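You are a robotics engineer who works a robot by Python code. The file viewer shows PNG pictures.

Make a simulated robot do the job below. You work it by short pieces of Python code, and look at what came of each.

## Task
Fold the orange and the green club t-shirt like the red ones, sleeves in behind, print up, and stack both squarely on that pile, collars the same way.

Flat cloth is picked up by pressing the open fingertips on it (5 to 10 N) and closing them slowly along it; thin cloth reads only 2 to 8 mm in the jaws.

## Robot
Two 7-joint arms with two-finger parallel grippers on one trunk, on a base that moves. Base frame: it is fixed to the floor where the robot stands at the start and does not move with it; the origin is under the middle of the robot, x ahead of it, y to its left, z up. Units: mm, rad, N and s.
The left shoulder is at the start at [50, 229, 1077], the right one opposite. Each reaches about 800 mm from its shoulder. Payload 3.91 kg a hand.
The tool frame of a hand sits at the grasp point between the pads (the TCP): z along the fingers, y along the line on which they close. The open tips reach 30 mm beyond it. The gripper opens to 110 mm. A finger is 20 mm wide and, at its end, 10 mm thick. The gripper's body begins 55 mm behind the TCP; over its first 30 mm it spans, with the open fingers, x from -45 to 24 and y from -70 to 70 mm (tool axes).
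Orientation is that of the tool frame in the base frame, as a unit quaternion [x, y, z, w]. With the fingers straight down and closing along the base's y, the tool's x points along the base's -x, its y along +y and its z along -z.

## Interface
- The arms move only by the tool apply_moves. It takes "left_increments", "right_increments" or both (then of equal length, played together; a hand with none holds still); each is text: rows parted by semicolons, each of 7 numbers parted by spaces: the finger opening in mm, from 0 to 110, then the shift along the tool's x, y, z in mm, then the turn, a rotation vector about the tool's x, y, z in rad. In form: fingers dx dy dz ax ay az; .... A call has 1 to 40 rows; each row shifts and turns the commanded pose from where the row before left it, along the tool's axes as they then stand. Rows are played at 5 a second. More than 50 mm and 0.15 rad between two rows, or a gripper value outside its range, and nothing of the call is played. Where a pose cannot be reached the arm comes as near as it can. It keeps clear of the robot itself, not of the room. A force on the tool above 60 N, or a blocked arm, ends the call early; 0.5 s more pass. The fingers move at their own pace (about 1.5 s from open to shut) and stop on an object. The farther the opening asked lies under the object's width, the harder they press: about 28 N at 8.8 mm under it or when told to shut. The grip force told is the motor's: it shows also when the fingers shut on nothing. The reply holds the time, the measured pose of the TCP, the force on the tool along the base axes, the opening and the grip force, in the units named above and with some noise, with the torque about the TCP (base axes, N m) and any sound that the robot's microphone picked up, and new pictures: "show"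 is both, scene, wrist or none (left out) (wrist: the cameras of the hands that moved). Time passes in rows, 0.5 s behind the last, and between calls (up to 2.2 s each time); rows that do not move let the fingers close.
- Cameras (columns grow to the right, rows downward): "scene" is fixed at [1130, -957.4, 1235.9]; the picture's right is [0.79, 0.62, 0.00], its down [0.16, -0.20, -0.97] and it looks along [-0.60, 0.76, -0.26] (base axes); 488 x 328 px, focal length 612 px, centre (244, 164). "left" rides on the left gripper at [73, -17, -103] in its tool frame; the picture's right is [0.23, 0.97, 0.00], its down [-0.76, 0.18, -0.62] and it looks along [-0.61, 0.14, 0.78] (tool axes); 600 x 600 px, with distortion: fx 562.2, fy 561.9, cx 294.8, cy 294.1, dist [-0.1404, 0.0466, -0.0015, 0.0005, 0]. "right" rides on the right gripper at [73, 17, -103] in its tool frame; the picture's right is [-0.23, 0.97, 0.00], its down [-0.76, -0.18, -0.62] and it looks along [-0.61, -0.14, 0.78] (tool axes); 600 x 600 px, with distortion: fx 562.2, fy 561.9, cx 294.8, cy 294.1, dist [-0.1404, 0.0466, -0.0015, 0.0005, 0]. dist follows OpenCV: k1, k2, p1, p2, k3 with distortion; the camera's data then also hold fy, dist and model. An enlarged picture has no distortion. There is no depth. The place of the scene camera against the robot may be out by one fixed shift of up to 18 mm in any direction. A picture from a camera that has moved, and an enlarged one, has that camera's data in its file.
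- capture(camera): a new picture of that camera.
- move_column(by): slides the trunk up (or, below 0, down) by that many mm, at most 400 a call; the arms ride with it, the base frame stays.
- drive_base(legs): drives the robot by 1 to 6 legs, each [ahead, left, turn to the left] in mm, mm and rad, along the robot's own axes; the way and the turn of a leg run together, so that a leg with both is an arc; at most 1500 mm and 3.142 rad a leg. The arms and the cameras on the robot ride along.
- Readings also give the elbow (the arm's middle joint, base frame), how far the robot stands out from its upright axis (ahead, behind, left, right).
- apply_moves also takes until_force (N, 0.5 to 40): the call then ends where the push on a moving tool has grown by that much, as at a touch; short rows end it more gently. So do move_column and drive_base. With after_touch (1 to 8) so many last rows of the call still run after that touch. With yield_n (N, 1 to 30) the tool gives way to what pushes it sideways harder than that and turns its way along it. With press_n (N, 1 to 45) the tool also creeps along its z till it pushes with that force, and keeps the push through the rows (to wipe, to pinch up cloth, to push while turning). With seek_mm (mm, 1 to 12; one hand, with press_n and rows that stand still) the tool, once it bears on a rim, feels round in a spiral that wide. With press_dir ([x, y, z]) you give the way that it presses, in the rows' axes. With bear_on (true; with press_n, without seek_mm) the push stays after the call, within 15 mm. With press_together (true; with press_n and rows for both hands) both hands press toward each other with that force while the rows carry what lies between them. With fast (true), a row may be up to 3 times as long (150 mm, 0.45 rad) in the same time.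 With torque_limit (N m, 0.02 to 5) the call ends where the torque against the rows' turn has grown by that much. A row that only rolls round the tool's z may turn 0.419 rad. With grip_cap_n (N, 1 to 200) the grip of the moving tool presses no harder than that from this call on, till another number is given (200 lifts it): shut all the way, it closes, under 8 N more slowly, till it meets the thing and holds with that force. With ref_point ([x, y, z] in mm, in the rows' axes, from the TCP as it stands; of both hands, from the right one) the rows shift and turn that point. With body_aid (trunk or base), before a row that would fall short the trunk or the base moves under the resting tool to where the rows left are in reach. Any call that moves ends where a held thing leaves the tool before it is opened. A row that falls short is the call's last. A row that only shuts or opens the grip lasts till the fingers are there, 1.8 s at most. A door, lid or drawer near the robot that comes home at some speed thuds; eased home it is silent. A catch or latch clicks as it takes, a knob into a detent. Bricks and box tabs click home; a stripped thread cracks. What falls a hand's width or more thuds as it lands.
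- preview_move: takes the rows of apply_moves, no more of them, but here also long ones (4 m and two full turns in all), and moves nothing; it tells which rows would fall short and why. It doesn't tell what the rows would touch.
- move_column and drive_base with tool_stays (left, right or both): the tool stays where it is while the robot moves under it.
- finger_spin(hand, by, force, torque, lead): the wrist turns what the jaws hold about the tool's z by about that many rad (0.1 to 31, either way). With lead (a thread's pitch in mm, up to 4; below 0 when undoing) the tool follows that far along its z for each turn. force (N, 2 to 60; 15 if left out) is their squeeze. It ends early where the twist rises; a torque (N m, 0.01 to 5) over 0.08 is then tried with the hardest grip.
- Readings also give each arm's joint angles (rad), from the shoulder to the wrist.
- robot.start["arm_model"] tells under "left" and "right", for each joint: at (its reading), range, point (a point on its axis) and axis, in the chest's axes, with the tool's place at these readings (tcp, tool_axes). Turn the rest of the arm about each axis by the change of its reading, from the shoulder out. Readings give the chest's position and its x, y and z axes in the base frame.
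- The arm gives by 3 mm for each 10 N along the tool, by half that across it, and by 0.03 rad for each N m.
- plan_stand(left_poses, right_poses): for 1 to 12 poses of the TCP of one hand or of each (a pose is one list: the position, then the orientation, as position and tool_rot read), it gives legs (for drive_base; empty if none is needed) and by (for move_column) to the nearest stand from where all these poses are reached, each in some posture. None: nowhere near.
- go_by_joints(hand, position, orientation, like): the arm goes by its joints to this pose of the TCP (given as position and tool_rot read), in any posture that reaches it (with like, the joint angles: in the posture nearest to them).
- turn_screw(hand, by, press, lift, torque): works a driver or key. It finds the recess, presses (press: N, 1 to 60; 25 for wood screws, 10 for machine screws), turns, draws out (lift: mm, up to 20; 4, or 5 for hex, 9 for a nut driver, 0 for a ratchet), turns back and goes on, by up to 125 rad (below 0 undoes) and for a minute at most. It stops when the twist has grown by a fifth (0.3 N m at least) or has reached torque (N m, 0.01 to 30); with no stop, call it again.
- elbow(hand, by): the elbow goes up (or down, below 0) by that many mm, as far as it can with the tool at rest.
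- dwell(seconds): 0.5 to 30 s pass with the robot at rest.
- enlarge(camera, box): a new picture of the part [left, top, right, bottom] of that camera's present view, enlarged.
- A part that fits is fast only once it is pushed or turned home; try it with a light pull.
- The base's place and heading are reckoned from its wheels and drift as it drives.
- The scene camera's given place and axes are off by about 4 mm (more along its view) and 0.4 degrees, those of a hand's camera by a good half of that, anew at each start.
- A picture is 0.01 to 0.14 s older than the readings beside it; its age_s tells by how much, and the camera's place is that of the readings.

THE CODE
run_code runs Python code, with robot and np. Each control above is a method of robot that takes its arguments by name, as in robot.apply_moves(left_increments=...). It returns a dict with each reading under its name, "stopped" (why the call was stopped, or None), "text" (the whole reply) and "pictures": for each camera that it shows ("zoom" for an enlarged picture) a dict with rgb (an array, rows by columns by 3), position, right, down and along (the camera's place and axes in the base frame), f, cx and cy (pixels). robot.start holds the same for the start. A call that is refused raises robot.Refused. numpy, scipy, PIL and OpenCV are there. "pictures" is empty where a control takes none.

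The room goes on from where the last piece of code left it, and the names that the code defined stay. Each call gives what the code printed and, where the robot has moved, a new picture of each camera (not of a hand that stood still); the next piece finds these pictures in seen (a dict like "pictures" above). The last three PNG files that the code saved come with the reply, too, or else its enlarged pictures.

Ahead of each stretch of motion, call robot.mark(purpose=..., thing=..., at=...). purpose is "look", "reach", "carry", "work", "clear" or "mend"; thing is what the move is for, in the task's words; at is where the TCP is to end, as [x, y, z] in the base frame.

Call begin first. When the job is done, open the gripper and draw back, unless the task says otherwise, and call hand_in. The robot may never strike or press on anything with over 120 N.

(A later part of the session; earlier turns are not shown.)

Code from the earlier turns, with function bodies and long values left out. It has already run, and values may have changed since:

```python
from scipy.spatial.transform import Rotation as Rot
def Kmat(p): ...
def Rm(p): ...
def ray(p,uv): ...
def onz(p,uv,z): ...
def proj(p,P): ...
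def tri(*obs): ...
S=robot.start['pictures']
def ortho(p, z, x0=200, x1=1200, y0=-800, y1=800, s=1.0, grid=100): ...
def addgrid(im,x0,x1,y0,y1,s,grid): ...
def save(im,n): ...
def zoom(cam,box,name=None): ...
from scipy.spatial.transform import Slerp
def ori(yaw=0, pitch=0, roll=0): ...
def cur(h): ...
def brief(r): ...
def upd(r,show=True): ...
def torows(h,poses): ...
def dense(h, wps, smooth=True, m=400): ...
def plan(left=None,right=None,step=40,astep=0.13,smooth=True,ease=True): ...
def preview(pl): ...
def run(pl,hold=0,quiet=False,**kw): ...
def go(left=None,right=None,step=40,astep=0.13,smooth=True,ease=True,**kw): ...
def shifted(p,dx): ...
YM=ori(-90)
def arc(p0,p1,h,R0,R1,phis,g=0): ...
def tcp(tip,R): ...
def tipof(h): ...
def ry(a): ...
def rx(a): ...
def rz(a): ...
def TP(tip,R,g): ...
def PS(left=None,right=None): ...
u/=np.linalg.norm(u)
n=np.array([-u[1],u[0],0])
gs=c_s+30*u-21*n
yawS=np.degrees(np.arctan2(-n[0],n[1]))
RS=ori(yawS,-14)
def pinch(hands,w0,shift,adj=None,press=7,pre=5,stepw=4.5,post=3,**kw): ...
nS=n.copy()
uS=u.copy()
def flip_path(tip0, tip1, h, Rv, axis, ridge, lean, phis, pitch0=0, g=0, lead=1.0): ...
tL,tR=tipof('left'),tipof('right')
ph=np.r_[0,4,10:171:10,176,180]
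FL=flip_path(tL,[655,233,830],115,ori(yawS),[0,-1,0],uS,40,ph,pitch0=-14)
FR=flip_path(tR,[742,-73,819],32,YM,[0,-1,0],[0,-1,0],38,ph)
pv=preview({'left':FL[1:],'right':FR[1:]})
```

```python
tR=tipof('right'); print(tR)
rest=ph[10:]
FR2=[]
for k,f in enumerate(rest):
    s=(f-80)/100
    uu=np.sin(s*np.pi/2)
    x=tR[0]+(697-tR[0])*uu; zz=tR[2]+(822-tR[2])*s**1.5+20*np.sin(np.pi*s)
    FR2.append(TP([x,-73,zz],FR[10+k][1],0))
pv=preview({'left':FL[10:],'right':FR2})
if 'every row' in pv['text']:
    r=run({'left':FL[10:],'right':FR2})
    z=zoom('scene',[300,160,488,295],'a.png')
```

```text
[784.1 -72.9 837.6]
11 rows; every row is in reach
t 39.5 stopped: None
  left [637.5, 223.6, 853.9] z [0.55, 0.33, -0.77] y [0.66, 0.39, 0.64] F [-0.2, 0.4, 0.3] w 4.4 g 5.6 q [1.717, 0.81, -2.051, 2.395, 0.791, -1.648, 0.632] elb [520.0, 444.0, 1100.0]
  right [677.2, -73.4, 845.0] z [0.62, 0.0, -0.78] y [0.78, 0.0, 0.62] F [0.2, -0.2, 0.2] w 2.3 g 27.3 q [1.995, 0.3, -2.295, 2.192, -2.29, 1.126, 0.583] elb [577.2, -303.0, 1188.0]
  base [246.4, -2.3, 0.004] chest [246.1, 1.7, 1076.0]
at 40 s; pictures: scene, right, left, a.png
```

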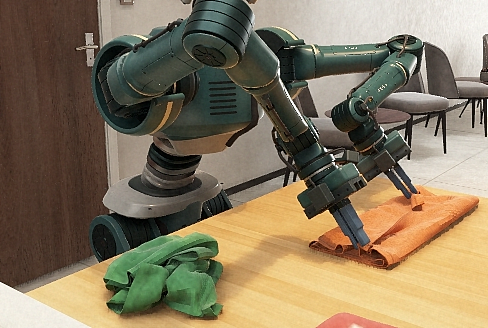

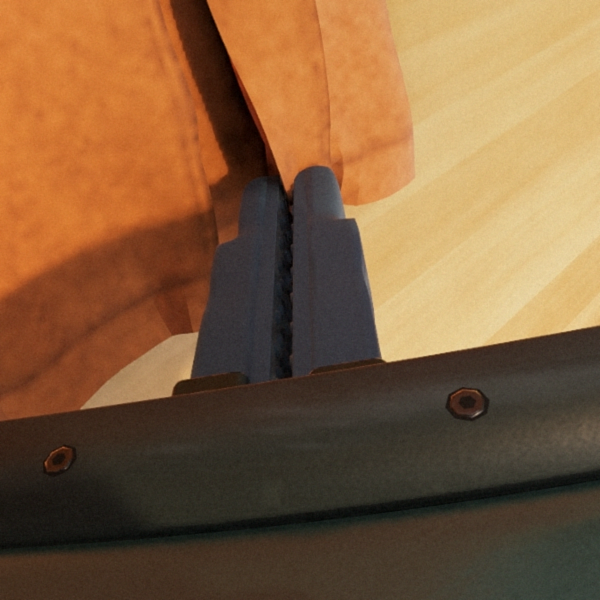

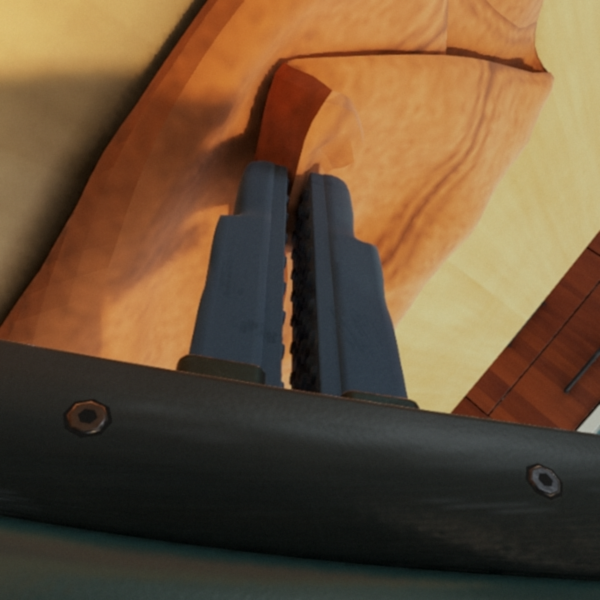

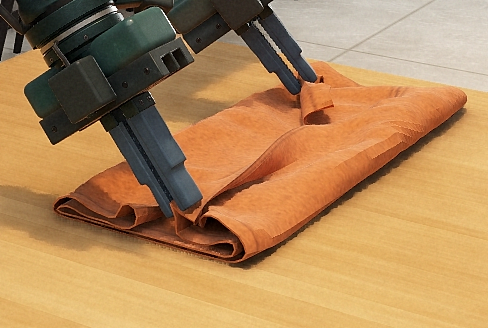

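```python
from scipy.optimize import least_squares
cor=[([517,-88,802],(273.5,236.5)),([847,-87,802],(448,286.5)),([425,243,804],(322.5,185)),([484,148,803],(323,199.5)),
     ([541.5-22,-75.8,806],(276.5,233.5)),([541.5+22,-75.8,806],(297,238.5)),([713.7-22,-77,920.6],(361,193)),([713.7+22,-77,920.6],(387,198)),
     ([409.8+0,212-60,1097.4],(299,63)),([409.8,212+60,1097.4],(328,59)),([313.6,-155-60,1099.5],(137,72)),([313.6,-155+60,1099.5],(186,68))]
def res(x):
    q=dict(S['scene']); q['position']=S['scene']['position']+x[:3]
    Rr=Rot.from_rotvec(x[3:]); 
    for k in('right','down','along'): q[k]=Rr.apply(S['scene'][k])
    return np.r_[(proj(q,[c[0] for c in cor])-np.array([c[1] for c in cor])).ravel(),x[:3]/12,x[3:]/0.007]
s=least_squares(res,np.zeros(6)); print(s.x[:3],np.degrees(s.x[3:])*1,res(s.x)[:-6].reshape(-1,2).T)
SCX=s.x.copy()
def fix(p):
    q=dict(p); q['position']=np.array(p['position'])+SCX[:3]; Rr=Rot.from_rotvec(SCX[3:])
    for k in('right','down','along'): q[k]=Rr.apply(p[k])
    return q
save(ortho(fix(z),806,550,850,-150,420,2,50),'b.png')
```

```text
[ 3.3  6.  -8.7] [-0.1 -0.2  0.2] [[-1.8 -0.9 -0.  -0.   0.2 -0.6  1.8  0.6 -0.3 -0.2  1.4 -0.5]
 [ 0.2  0.3  0.4  1.4 -0.4  0.1 -0.9 -0.6 -0.9 -1.   1.6 -0.2]]
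at 40 s; pictures: b.png
```

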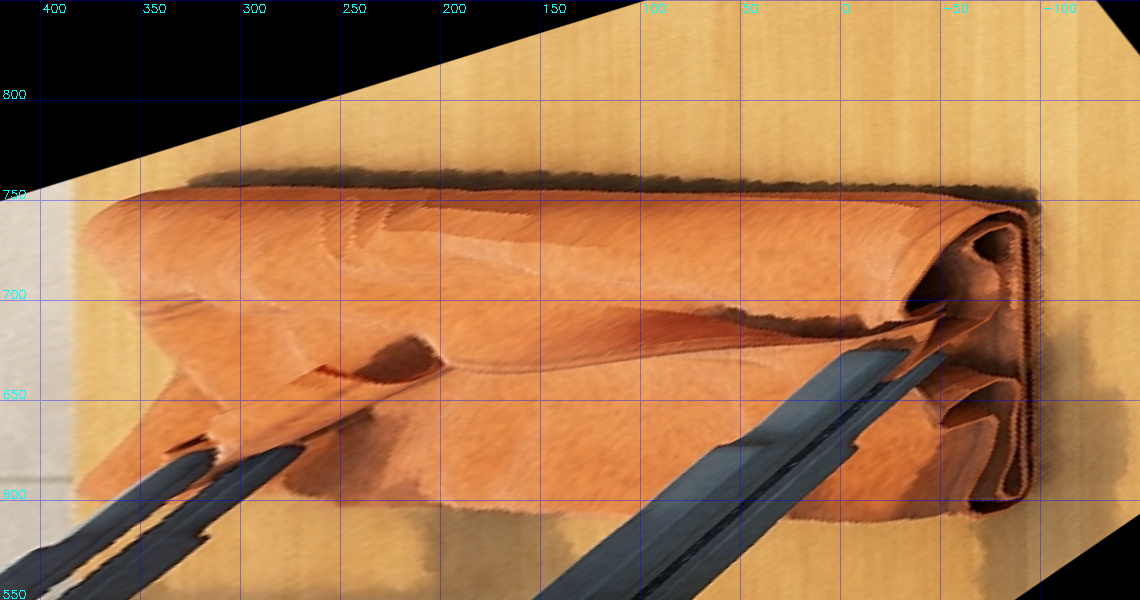

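```python
V5=dict(seen)
for zz in(808,815):
    print(zz,'L far',onz(V5['left'],(480,218),zz),onz(V5['left'],(410,300),zz),onz(V5['left'],(551,75),zz),'L near',onz(V5['left'],(100,160),zz),onz(V5['left'],(5,330),zz),onz(V5['left'],(200,10),zz),'R far',onz(V5['right'],(413,150),zz),onz(V5['right'],(390,20),zz))
zf=fix(z)
print(onz(zf,(243,252),806),onz(zf,(55,207),808),onz(zf,(466,100),815))
print(tri((zf,(243,250)),(V5['right'],(414,175))))
```

```text
808 L far [824.9 273.8 808. ] [817.3 216.5 808. ] [787.1 343.8 808. ] L near [610.9 217.1 808. ] [611.7 165.  808. ] [612.3 258.7 808. ] R far [755.3 -88.2 808. ] [752.4 -43.5 808. ]
815 L far [807.1 272.1 815. ] [799.9 218.3 815. ] [771.5 337.8 815. ] L near [606.1 218.9 815. ] [606.8 169.9 815. ] [607.4 257.9 815. ] R far [748.2 -83.5 815. ] [745.5 -41.2 815. ]
[741.3 -74.3 806. ] [601.7 -91.1 808. ] [761.4 320.6 815. ]
(array([748.1, -91.8, 815.3]), [1.0, 1.0])
at 40 s; pictures: none, as the robot has not moved
```

```python
RL,RR=cur('left')[1],cur('right')[1]
robot.mark(purpose='work',thing='fold the far side of the orange t-shirt in',at=[666,224,853])
r=go(left=[TP([675,233,852],RL,0),TP([702,233,860],RL,0),TP([684,233,830],RL,0)],right=[TP([720,-73,834],RR,0),TP([752,-73,838],RR,0),TP([741,-73,824],RR,0)],step=13)
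z=zoom('scene',[300,160,488,295],'a.png')
save(ortho(fix(z),808,550,850,-150,420,2,50),'b.png')
```

```text
t 41.8 stopped: None
  left [668.2, 223.1, 852.7] z [0.54, 0.33, -0.77] y [0.66, 0.39, 0.64] F [0.1, 0.3, 0.4] w 4.4 g 5.6 q [1.709, 0.796, -2.025, 2.288, 0.801, -1.593, 0.555] elb [523.0, 440.9, 1098.8]
  right [722.8, -73.3, 847.6] z [0.62, 0.0, -0.78] y [0.78, 0.0, 0.62] F [0.0, -0.1, -0.1] w 2.3 g 28.2 q [1.939, 0.347, -2.248, 2.042, -2.255, 1.072, 0.407] elb [579.1, -317.0, 1171.9]
  base [246.4, -2.3, 0.004] chest [246.2, 1.7, 1076.4]
at 42 s; pictures: scene, right, left, a.png, b.png
```

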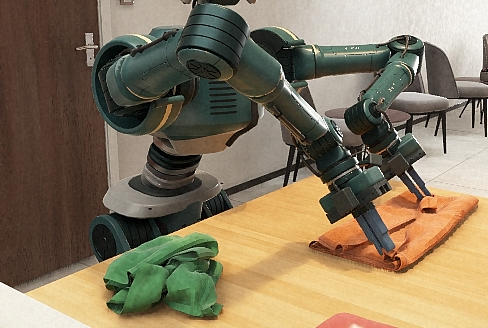

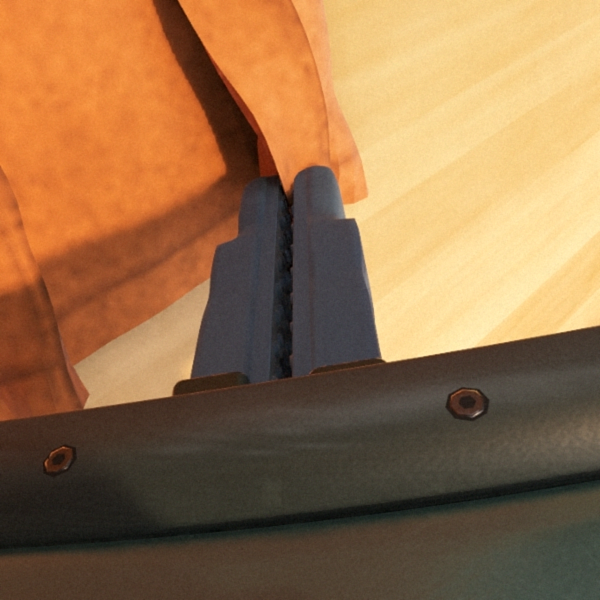

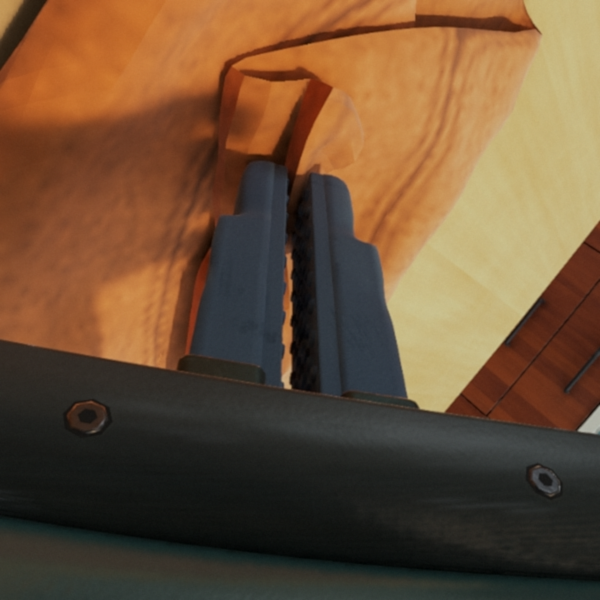

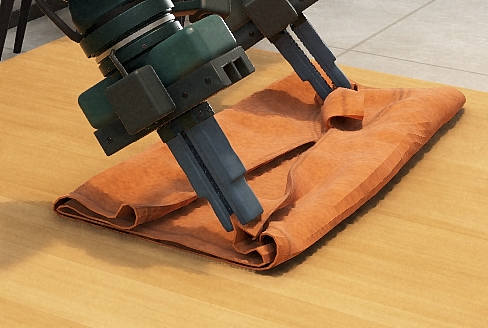

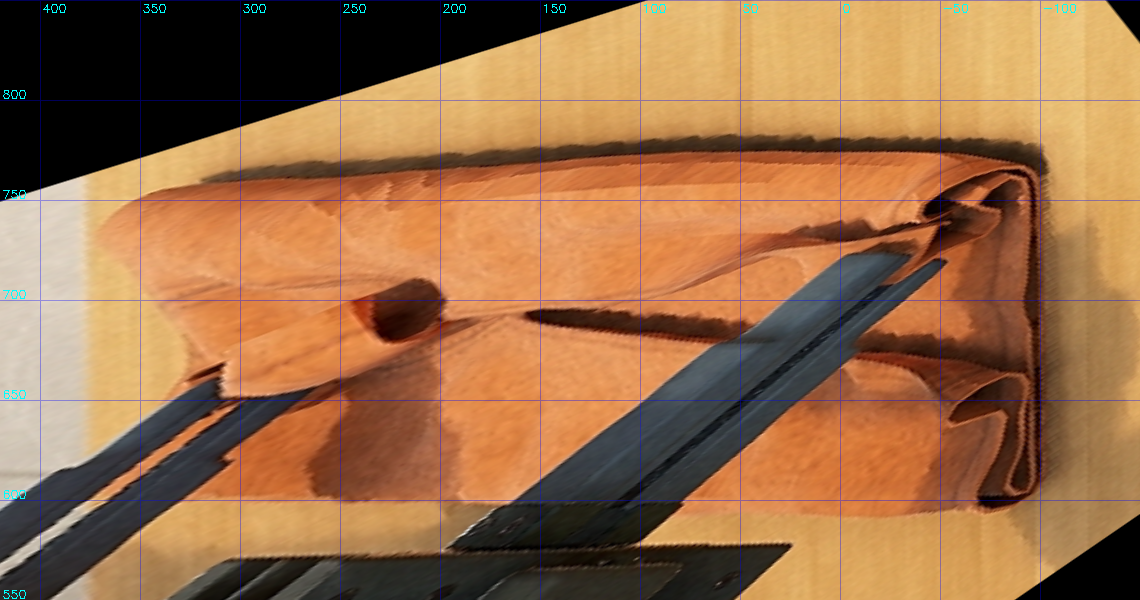

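```python
robot.mark(purpose='clear',thing='the orange t-shirt',at=[620,220,960])
def unlean(R,f,Rv): return Slerp([0,1],Rot.concatenate([R,Rv]))(f)
VL=ori(-58)
Lw=[([674,233,832],0,0),([662,233,832],0,0),([659,232,835],.05,14),([656,231,837],.12,28),([650,228,836],.2,28),([638,222,834],.3,28),([625,215,832],.4,28),([612,208,832],.5,28),([600,202,842],.6,28),([594,198,870],.7,32),([592,196,905],.85,36),([592,196,930],1,36)]
Rw=[([738,-73,825],0,0),([735,-73,826],0,0),([733,-73,828],.05,14),([731,-73,830],.12,28),([726,-73,828],.2,28),([714,-73,825],.3,28),([701,-73,823],.4,28),([689,-73,824],.5,28),([682,-74,840],.6,28),([680,-76,870],.7,32),([680,-78,905],.85,36),([680,-80,930],1,36)]
pl={'left':[TP(t,unlean(RL,f,VL),g) for t,f,g in Lw],'right':[TP(t,unlean(RR,f,YM),g) for t,f,g in Rw]}
pv=preview(pl)
if 'every row' in pv['text']: r=run(pl)
z=zoom('scene',[300,160,488,295],'a.png')
save(ortho(fix(z),810,550,850,-150,420,2,50),'b.png')
```

```text
12 rows; every row is in reach
t 44.9 stopped: None
  left [591.8, 195.6, 960.0] z [0.0, -0.0, -1.0] y [0.85, 0.53, 0.0] F [-0.1, 0.1, -0.1] w 35.5 g 0.1 q [1.881, 0.963, -1.648, 2.222, 1.819, -1.602, 0.241] elb [479.0, 475.1, 1134.9]
  right [680.5, -79.6, 960.7] z [-0.01, -0.0, -1.0] y [1.0, -0.0, -0.01] F [0.0, -0.2, -0.3] w 36.2 g 0.1 q [2.08, 0.449, -1.97, 1.765, -1.138, 1.346, -0.394] elb [552.2, -344.0, 1211.0]
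  base [246.3, -2.3, 0.004] chest [246.2, 1.8, 1077.1]
at 45 s; pictures: scene, right, left, a.png, b.png
```

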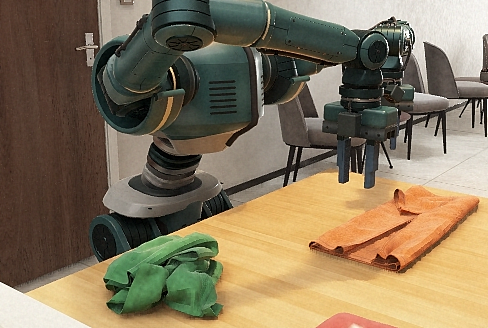

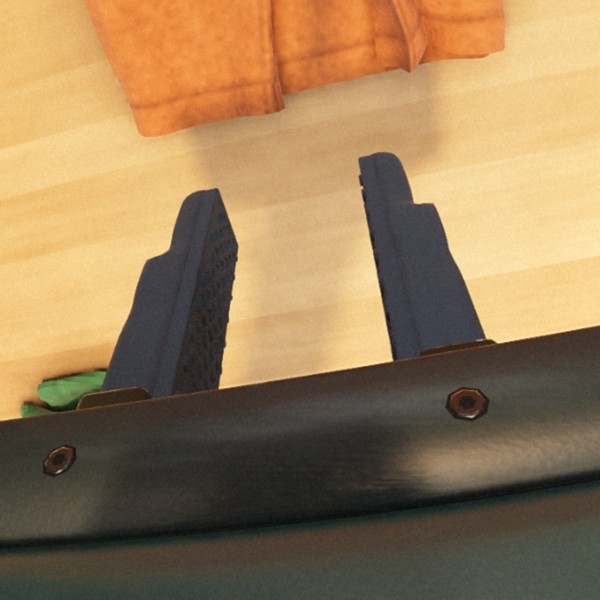

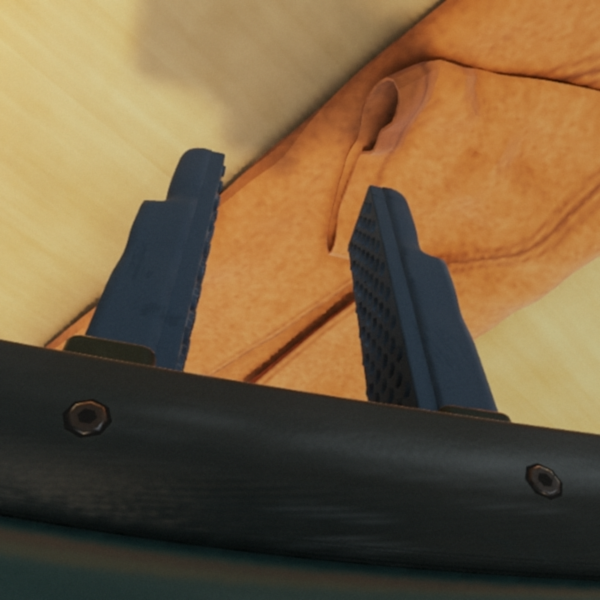

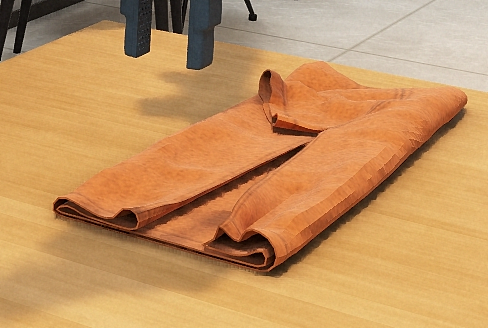

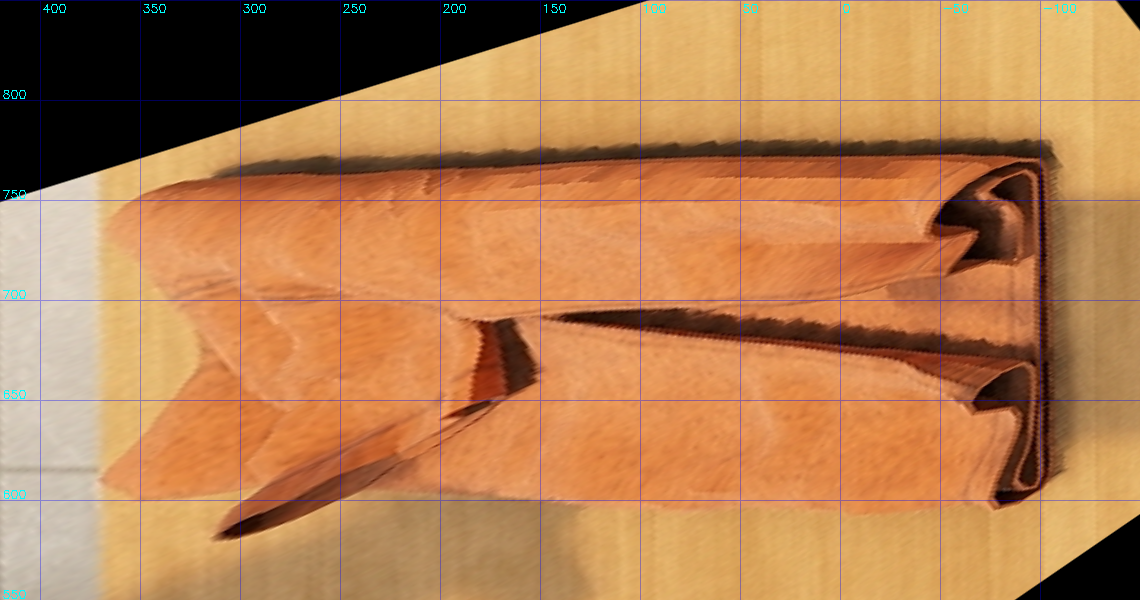

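```python
V6=dict(seen)
print(onz(V6['right'],(141,135),812),onz(V6['right'],(505,50),815),onz(V6['right'],(340,85),803),onz(V6['right'],(283,108),815),onz(V6['right'],(412,70),812))
HL=ori(-180,4); HR=ori(-180,-20)
def fold_wps(x,R0,y0,drag,yL,l0,l1):
    ya=y0-drag; yb=yL-drag
    W=[([x,y0-30,822],5),([x,y0-drag*0.6,830],l0*0.7),([x,ya,832],l0)]
    r_=(yb-ya)/2
    for f in (20,45,70,90,110,135,160,180):
        fr=np.radians(f); W.append(([x,ya+r_*(1-np.cos(fr)),832+12*f/180+0.8*r_*np.sin(fr)],l0+(l1-l0)*f/180))
    return [TP(t,rx(-l)*R0,0) for t,l in W]
app={'left':[TP([700,80,930],ori(-120,0),40),TP([752,-60,880],HL,40),TP([752,-65,810],HL,40)],'right':[TP([640,-85,915],ori(-140,-10),40),TP([622,-68,880],HR,40),TP([622,-65,808],HR,40)]}
def pv_wps(left=None,right=None):
    kw={h+'_increments':'; '.join(torows(h,w)) for h,w in(('left',left),('right',right)) if w}
    print(robot.preview_move(**kw)['text'])
print((rx(-30)*HL).as_matrix()[:,2])
for drag,l0,l1 in[(120,20,10),(170,28,20),(200,35,25)]:
    print(drag); pv_wps(app['left']+fold_wps(752,HL,-47,drag,299,l0,l1),app['right']+fold_wps(622,HR,-47,drag,299,l0,l1))
```

```text
[601.7 -91.6 812. ] [770.7 -88.7 815. ] [697.8 -93.1 803. ] [670.7 -93.8 815. ] [730.2 -90.3 812. ]
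[-0.1 -0.5 -0.9]
120
every row is in reach
170
every row is in reach
200
every row is in reach
at 45 s; pictures: scene
```

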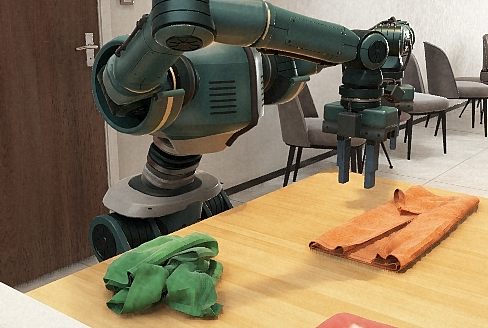

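```python
for drag,l0,l1 in[(0,0,0),(0,0,25),(60,10,10),(100,15,20),(120,20,25),(150,20,30),(170,25,35)]:
    print(drag,l0,l1); pv_wps(app['left']+fold_wps(752,HL,-47,drag,299,l0,l1),app['right']+fold_wps(622,HR,-47,drag,299,l0,l1))
```

```text
0 0 0
right hand would fall short: row 12, 13, 14 (row 12: joint 2 at its end (1 is at the shoulder); short by 37.0 mm and 0.0 rad; no clear posture reaches the last pose from here; it does with the base 0.0 mm ahead and 200.0 to the left; with body_aid the robot looks for a place from which the rows are in reach)
0 0 25
right hand would fall short: row 11, 12, 13, 14 (row 11: joint 2 at its end (1 is at the shoulder); short by 22.0 mm and 0.017 rad; no clear posture reaches the last pose from here; it does with the base 0.0 mm ahead and 200.0 to the left and the trunk moved by 150.0; with body_aid the robot looks for a place from which the rows are in reach)
60 10 10
right hand would fall short: row 12, 13, 14 (row 12: joint 2 at its end (1 is at the shoulder); short by 10.0 mm and 0.0 rad; no clear posture reaches the last pose from here; it does with the base 71.0 mm ahead and 71.0 to the left and the trunk moved by 150.0; with body_aid the robot looks for a place from which the rows are in reach)
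100 15 20
right hand would fall short: row 13, 14 (row 13: joint 2 at its end (1 is at the shoulder); short by 63.0 mm and 0.0 rad; no clear posture reaches the last pose from here; it does with the base 71.0 mm ahead and 71.0 to the left; with body_aid the robot looks for a place from which the rows are in reach)
120 20 25
right hand would fall short: row 13, 14 (row 13: joint 2, 6 at its end (1 is at the shoulder); short by 58.0 mm and 0.0 rad; no clear posture reaches the last pose from here; it does with the base 71.0 mm ahead and 71.0 to the left; with body_aid the robot looks for a place from which the rows are in reach)
150 20 30
right hand would fall short: row 13, 14 (row 13: joint 2, 6 at its end (1 is at the shoulder); short by 33.0 mm and 0.017 rad; no clear posture reaches the last pose from here; it does with the base 71.0 mm ahead and 71.0 to the left; with body_aid the robot looks for a place from which the rows are in reach)
170 25 35
right hand would fall short: row 13, 14 (row 13: joint 2, 6 at its end (1 is at the shoulder); short by 30.0 mm and 0.017 rad; no clear posture reaches the last pose from here; it does with the base 71.0 mm ahead and 71.0 to the left; with body_aid the robot looks for a place from which the rows are in reach)
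at 45 s; pictures: scene
```

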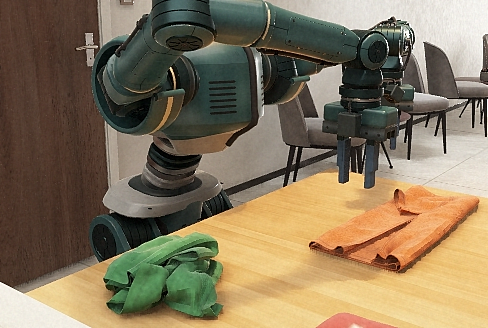

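```python
robot.mark(purpose='reach',thing='the hem of the orange t-shirt',at=[753,-65,860])
r=go(left=[TP([700,80,930],ori(-120,0),40),TP([750,-52,885],HL,40),TP([752,-64,832],HL,40)],right=[TP([640,-85,915],ori(-140,-10),40),TP([624,-68,880],HR,40),TP([623,-65,824],HR,40)],step=35)
print(tipof('left'),tipof('right'))
z=zoom('scene',[290,160,450,290],'a.png')
```

```text
t 49.3 stopped: None
  left [754.8, -63.6, 860.4] z [-0.06, 0.0, -1.0] y [-0.0, -1.0, -0.0] F [-0.1, 0.1, 0.0] w 38.5 g 0.0 q [1.56, -0.082, -1.656, 0.981, 1.665, -1.527, -2.086] elb [602.8, 186.8, 1071.9]
  right [613.2, -64.9, 851.4] z [0.34, -0.0, -0.94] y [0.0, -1.0, 0.0] F [0.0, -0.2, 0.2] w 39.4 g 0.2 q [2.157, 0.236, -2.299, 2.238, -1.82, 0.909, 2.002] elb [558.0, -283.8, 1234.9]
  base [246.4, -2.3, 0.004] chest [246.0, 1.9, 1076.8]
[752.9 -63.5 830.5] [623.5 -65.  823.2]
at 49 s; pictures: scene, right, left, a.png
```

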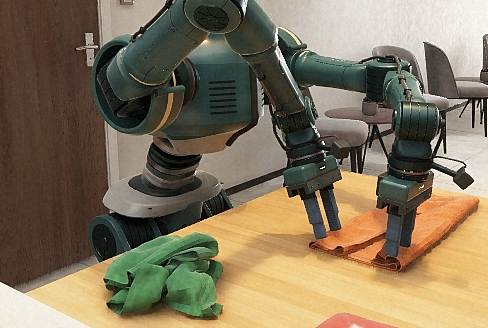

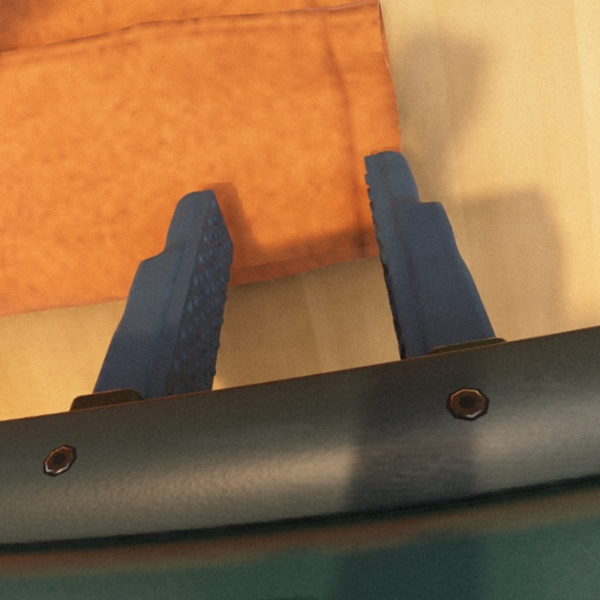

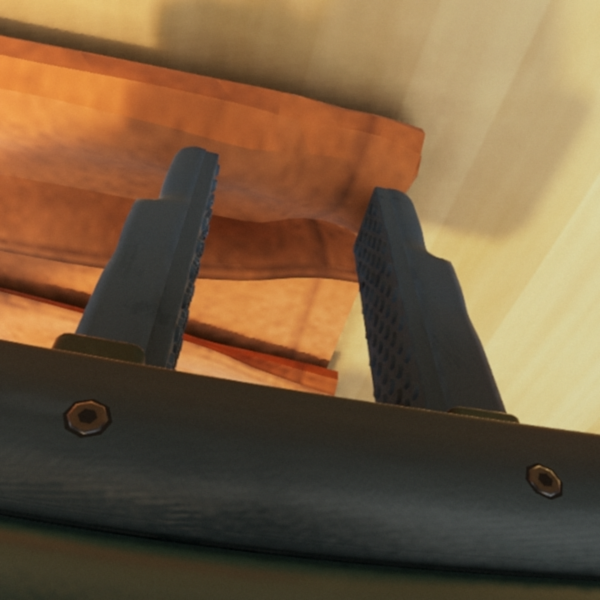

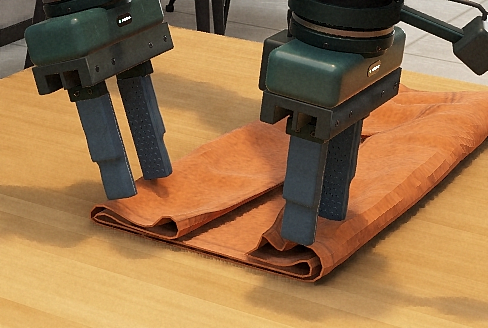

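```python
r=pinch(['left','right'],40,{'left':[0,13,0],'right':[0,13,0]},adj={'left':[1,3,-12],'right':[-3,2,-7]},press=9,pre=7,post=2,stepw=4)
print(tipof('left'),tipof('right'))
z=zoom('scene',[290,190,430,290],'a.png')
```

```text
t 53.2 stopped: None
  left [754.4, -48.7, 840.1] z [-0.06, -0.01, -1.0] y [-0.0, -1.0, 0.01] F [-0.7, -1.6, 9.5] w 4.1 g 27.7 q [1.52, -0.03, -1.66, 1.031, 1.632, -1.496, -2.089] elb [604.0, 203.1, 1059.1]
  right [614.7, -50.9, 834.8] z [0.35, -0.0, -0.94] y [-0.0, -1.0, 0.0] F [-0.1, -2.5, 9.8] w 4.8 g 28.4 q [2.091, 0.185, -2.29, 2.189, -1.861, 0.925, 2.047] elb [571.0, -268.1, 1218.0]
  base [246.3, -2.3, 0.004] chest [244.9, 1.5, 1076.7]
[752.5 -48.9 810.2] [625.1 -51.  806.7]
at 53 s; pictures: scene, right, left, a.png
```

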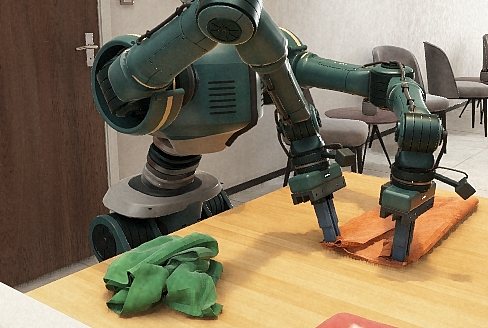

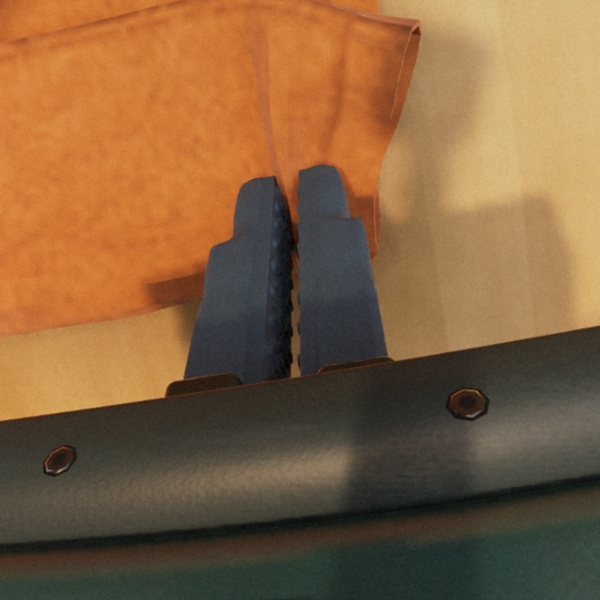

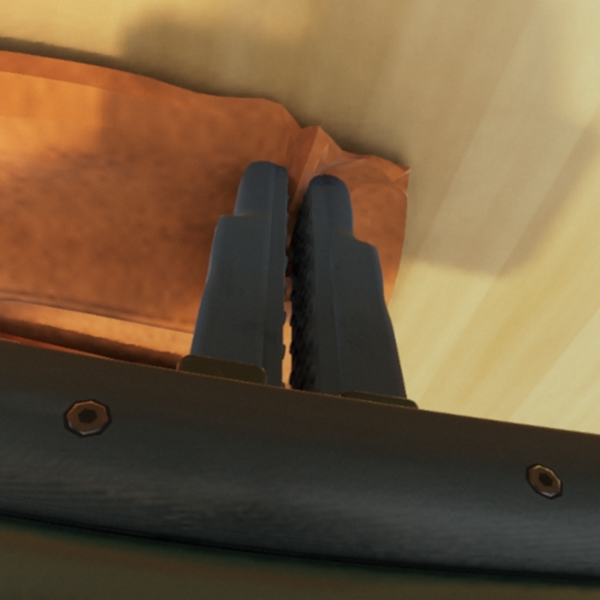

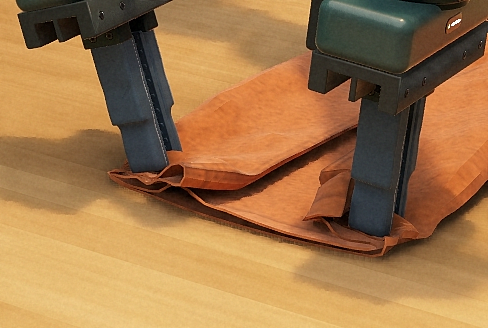

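```python
robot.mark(purpose='work',thing='fold the orange t-shirt in half',at=[754,110,870])
WL=fold_wps(753,HL,-49,200,299,35,25); WR=fold_wps(623,HR,-49,200,299,35,25)
r=go(left=WL[:3],right=WR[:3],step=25)
print(tipof('left'),tipof('right'))
z=zoom('scene',[200,170,450,328],'a.png')
save(ortho(fix(z),808,550,850,-350,220,2,50),'b.png')
```

```text
t 55.6 stopped: None
  left [756.0, -230.6, 850.9] z [-0.07, -0.56, -0.82] y [0.01, -0.83, 0.56] F [-0.5, 0.3, -0.4] w 3.8 g 27.7 q [1.368, -0.363, -1.41, 0.572, 1.731, -1.124, -2.346] elb [573.1, 103.1, 1024.0]
  right [613.3, -231.9, 851.4] z [0.34, -0.54, -0.77] y [0.01, -0.82, 0.58] F [0.5, 0.0, 0.0] w 4.2 g 28.5 q [2.009, 0.52, -2.353, 2.318, -1.937, 1.557, 1.658] elb [553.9, -368.0, 1181.9]
  base [246.3, -2.3, 0.004] chest [246.1, 1.9, 1077.3]
[ 753.8 -247.5  826.2] [ 623.6 -248.1  828.3]
at 56 s; pictures: scene, right, left, a.png, b.png
```

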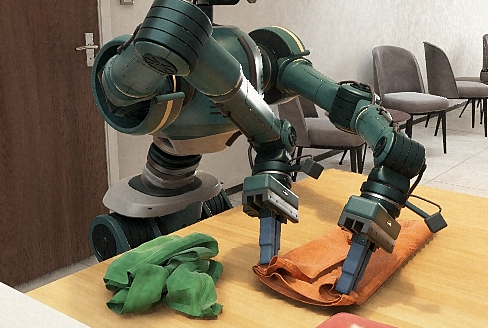

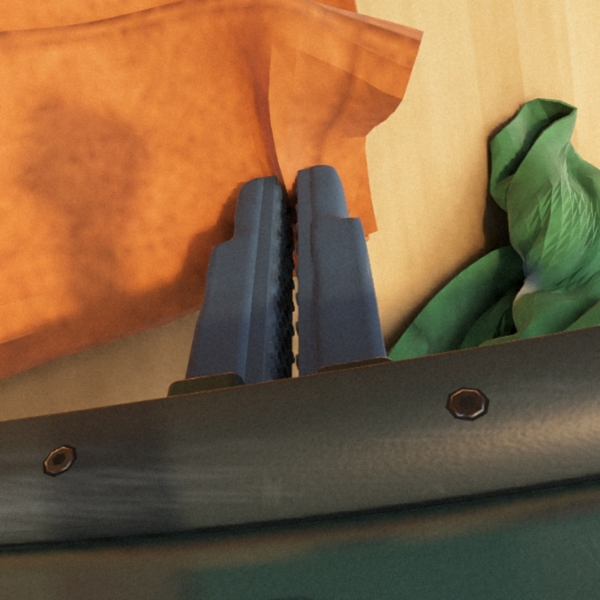

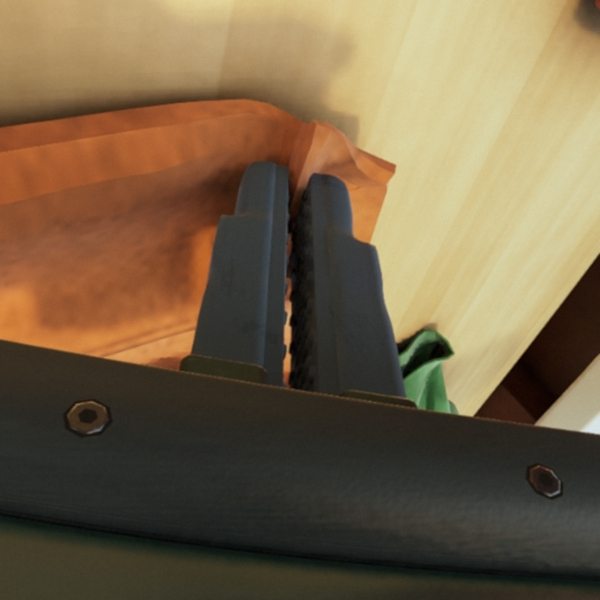

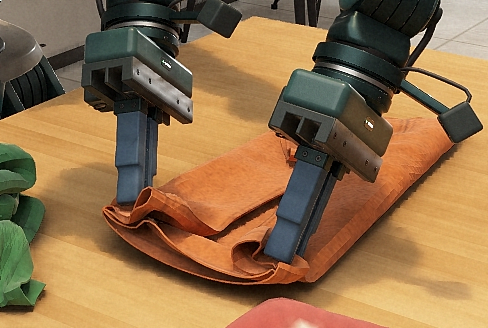

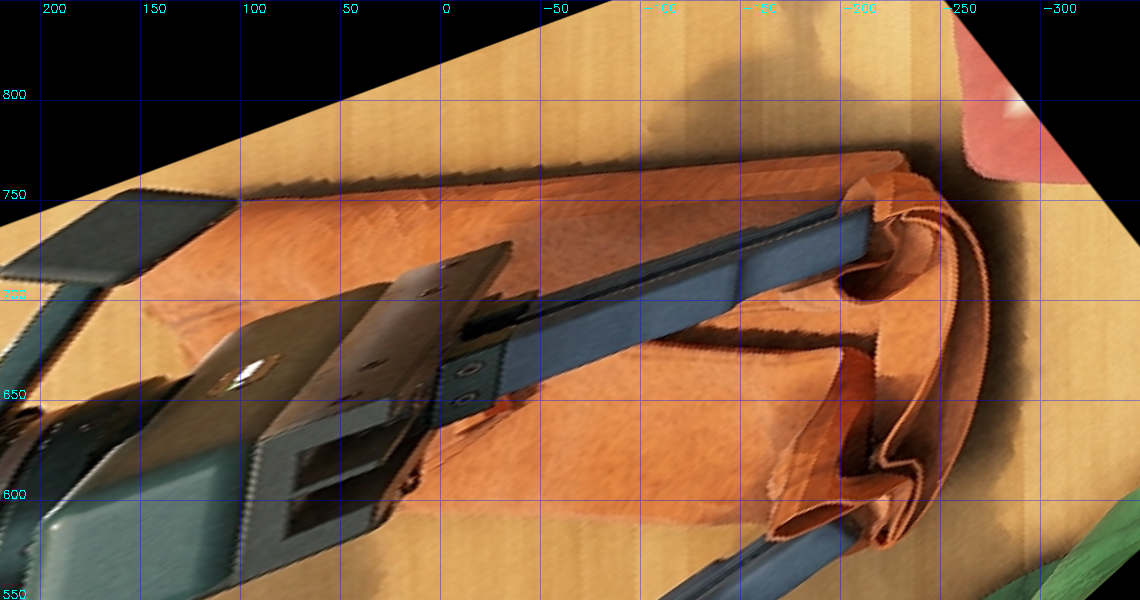

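```python
def arcw(x,R0,ya,yb,z0,z1,h,l0,l1,phs):
    out=[]
    for f in phs:
        fr=np.radians(f)
        out.append(TP([x,ya+(yb-ya)*(1-np.cos(fr))/2,z0+(z1-z0)*f/180+h*np.sin(fr)],rx(-(l0+(l1-l0)*f/180))*R0,0))
    return out
phs=np.r_[3,9:172:9,176,180]
pl={'left':arcw(752,HL,-247,100,828,852,142,35,25,phs),'right':arcw(621,HR,-247,100,828,850,142,35,25,phs)}
pv=preview(pl)
if 'every row' in pv['text']: r=run(pl)
print(tipof('left'),tipof('right'))
z=zoom('scene',[260,150,488,310],'a.png')
save(ortho(fix(z),810,550,850,-250,320,2,50),'b.png')
```

```text
22 rows; every row is in reach
t 60.4 stopped: None
  left [755.0, 113.6, 877.0] z [-0.06, -0.42, -0.9] y [-0.0, -0.91, 0.42] F [-0.3, 0.2, 0.1] w 3.8 g 27.7 q [1.384, 0.642, -1.377, 1.496, 1.763, -1.363, -2.353] elb [551.1, 401.9, 1031.0]
  right [611.6, 112.4, 876.0] z [0.35, -0.4, -0.85] y [-0.01, -0.91, 0.42] F [0.3, -0.4, 0.1] w 4.2 g 28.4 q [1.906, -0.408, -1.958, 1.435, -1.454, 1.597, 1.684] elb [560.9, -86.0, 1160.0]
  base [246.4, -2.3, 0.004] chest [246.2, 2.0, 1075.7]
[753.1 100.9 849.9] [622.  100.5 850.5]
at 61 s; pictures: scene, right, left, a.png, b.png
```

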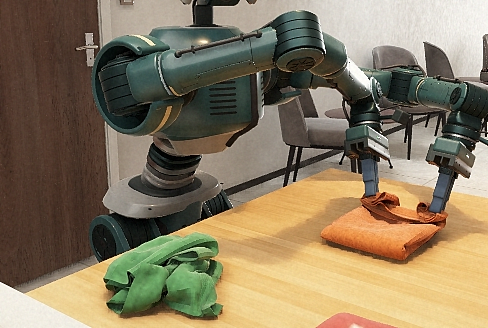

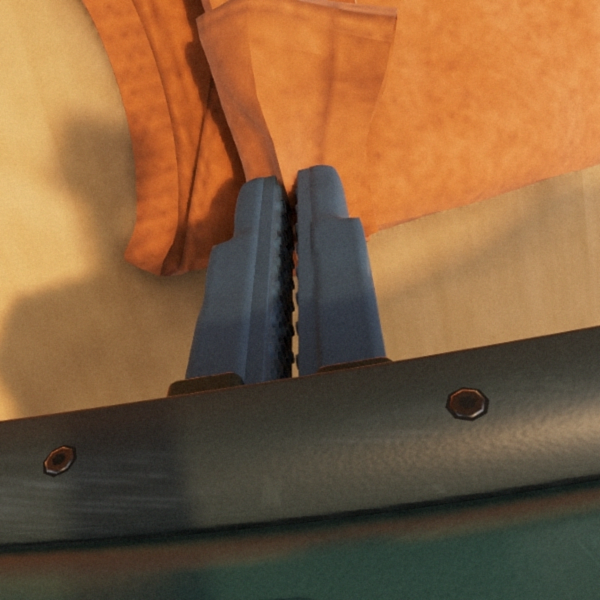

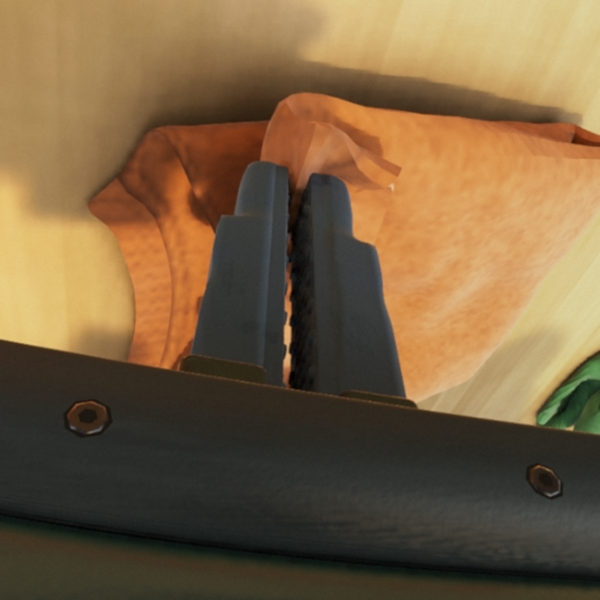

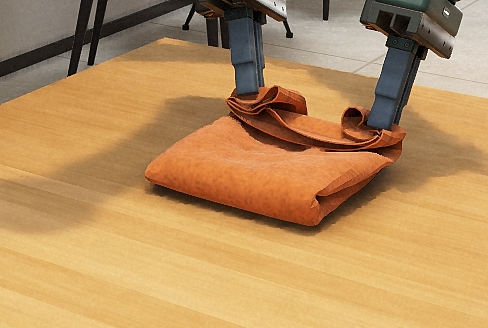

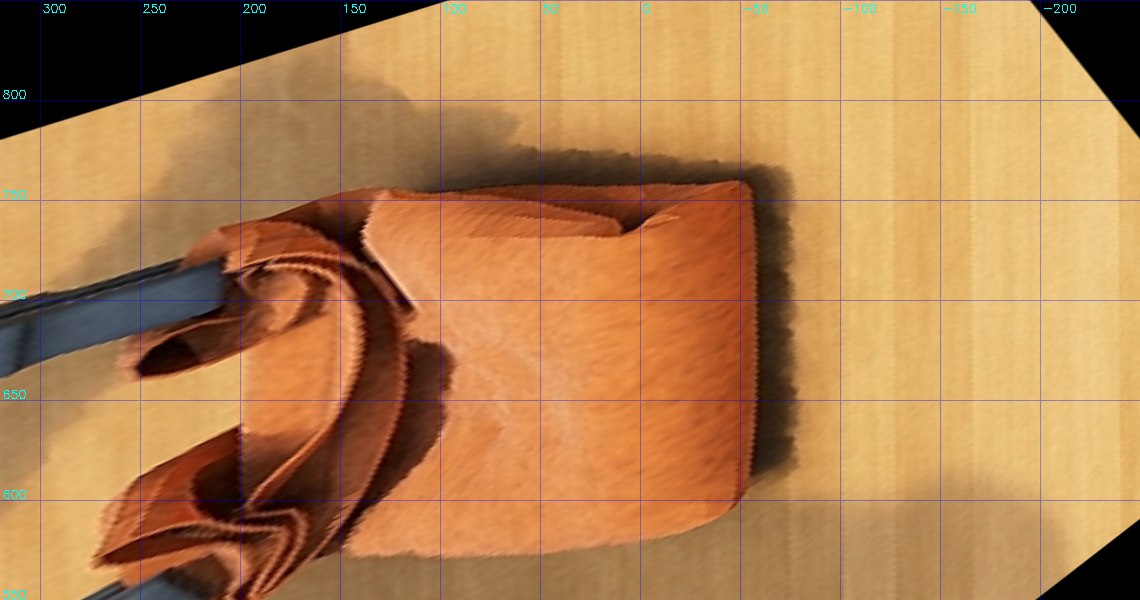

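```python
def H2(y,zz,l,g,dz=0): return dict(left=TP([753,y,zz+dz],rx(-l)*HL,g),right=TP([622,y,zz],rx(-l)*HR,g))
def seq(L): return {h:[w[h] for w in L] for h in('left','right')}
pl=seq([H2(104,852,24,12),H2(108,856,22,26),H2(114,860,19,30),H2(122,866,15,30),H2(128,876,10,30),H2(130,888,5,30)])
pv=preview(pl)
if 'every row' in pv['text']: r=run(pl)
z=zoom('scene',[300,160,470,280],'a.png')
```

```text
6 rows; every row is in reach
t 65.4 stopped: None
  left [756.2, 132.0, 918.2] z [-0.07, -0.08, -0.99] y [-0.0, -1.0, 0.08] F [-0.1, 0.1, -0.2] w 30.4 g 0.1 q [1.566, 0.534, -1.464, 1.454, 1.663, -1.649, -2.222] elb [572.0, 373.1, 1077.0]
  right [612.2, 132.2, 916.8] z [0.34, -0.09, -0.94] y [0.0, -1.0, 0.09] F [0.1, -0.2, -0.1] w 30.2 g 0.0 q [1.953, -0.225, -1.813, 1.609, -1.522, 1.403, 1.796] elb [575.0, -138.1, 1183.1]
  base [246.4, -2.3, 0.004] chest [246.2, 1.7, 1075.7]
at 66 s; pictures: scene, right, left, a.png
```

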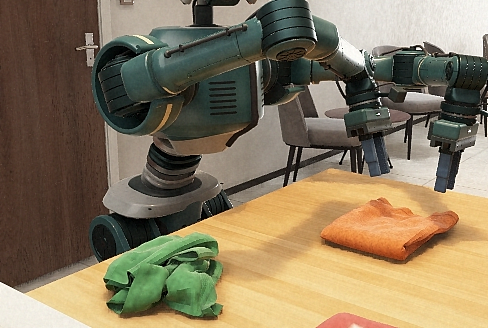

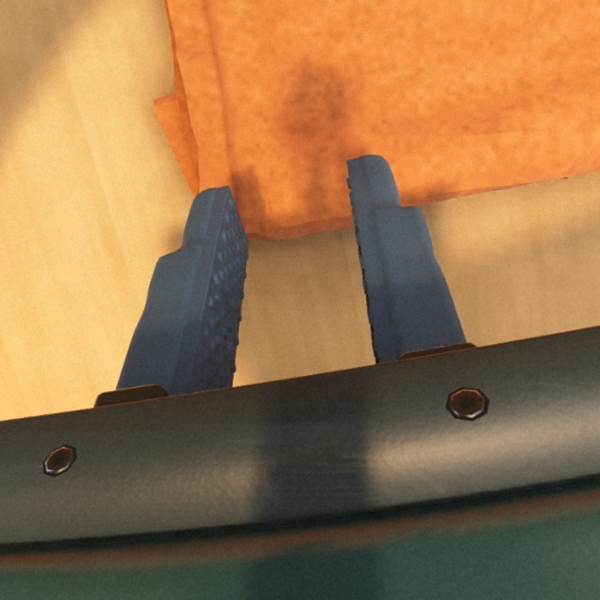

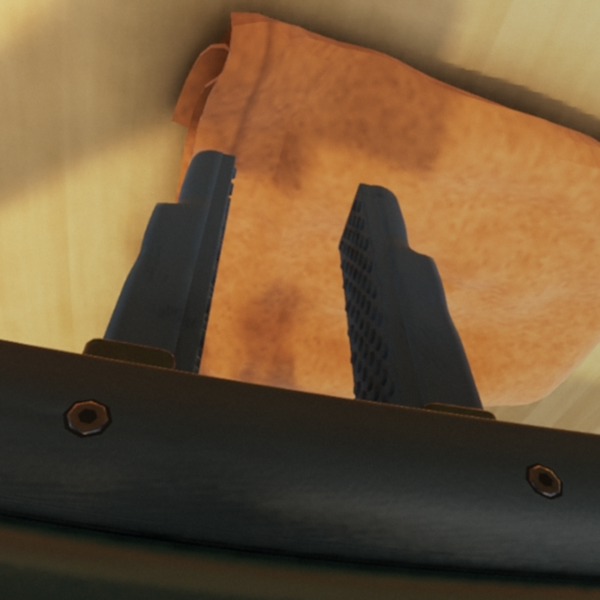

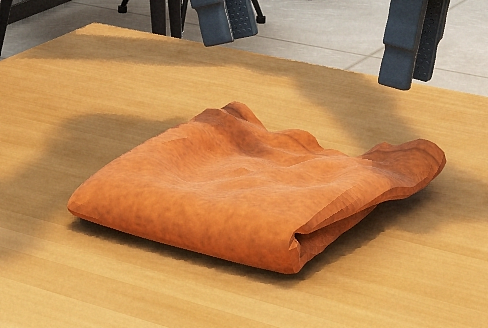

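```python
V7=dict(seen); zf=fix(z)
print('far hem corner',tri((zf,(440,148)),(V7['left'],(232,13))))
print('near hem corner',tri((zf,(238,102)),(V7['right'],(235,228))))
print('collar pts',onz(V7['right'],(154,101),804),onz(V7['left'],(174,121),804))
print('fold corners',[onz(zf,(69,208),zz) for zz in(810,815,820)],[onz(zf,(298,268),zz) for zz in(806,812)])
save(np.hstack([ortho(V7['left'],822,550,850,-100,220,2,50),ortho(V7['right'],822,550,850,-100,220,2,50)]),'b.png')
save(ortho(zf,812,550,850,-150,280,2,50),'c.png')
```

```text
far hem corner (array([778.5, 151.2, 835.1]), [5.5, 5.5])
near hem corner (array([614.5, 155.3, 836.9]), [4.8, 4.8])
collar pts [662.2 177.5 804. ] [729.3 167.6 804. ]
fold corners [array([597.2, -46.3, 810. ]), array([603.6, -57.1, 815. ]), array([610.1, -67.9, 820. ])] [array([754.4, -34.7, 806. ]), array([759.8, -47.7, 812. ])]
at 66 s; pictures: b.png, c.png
```

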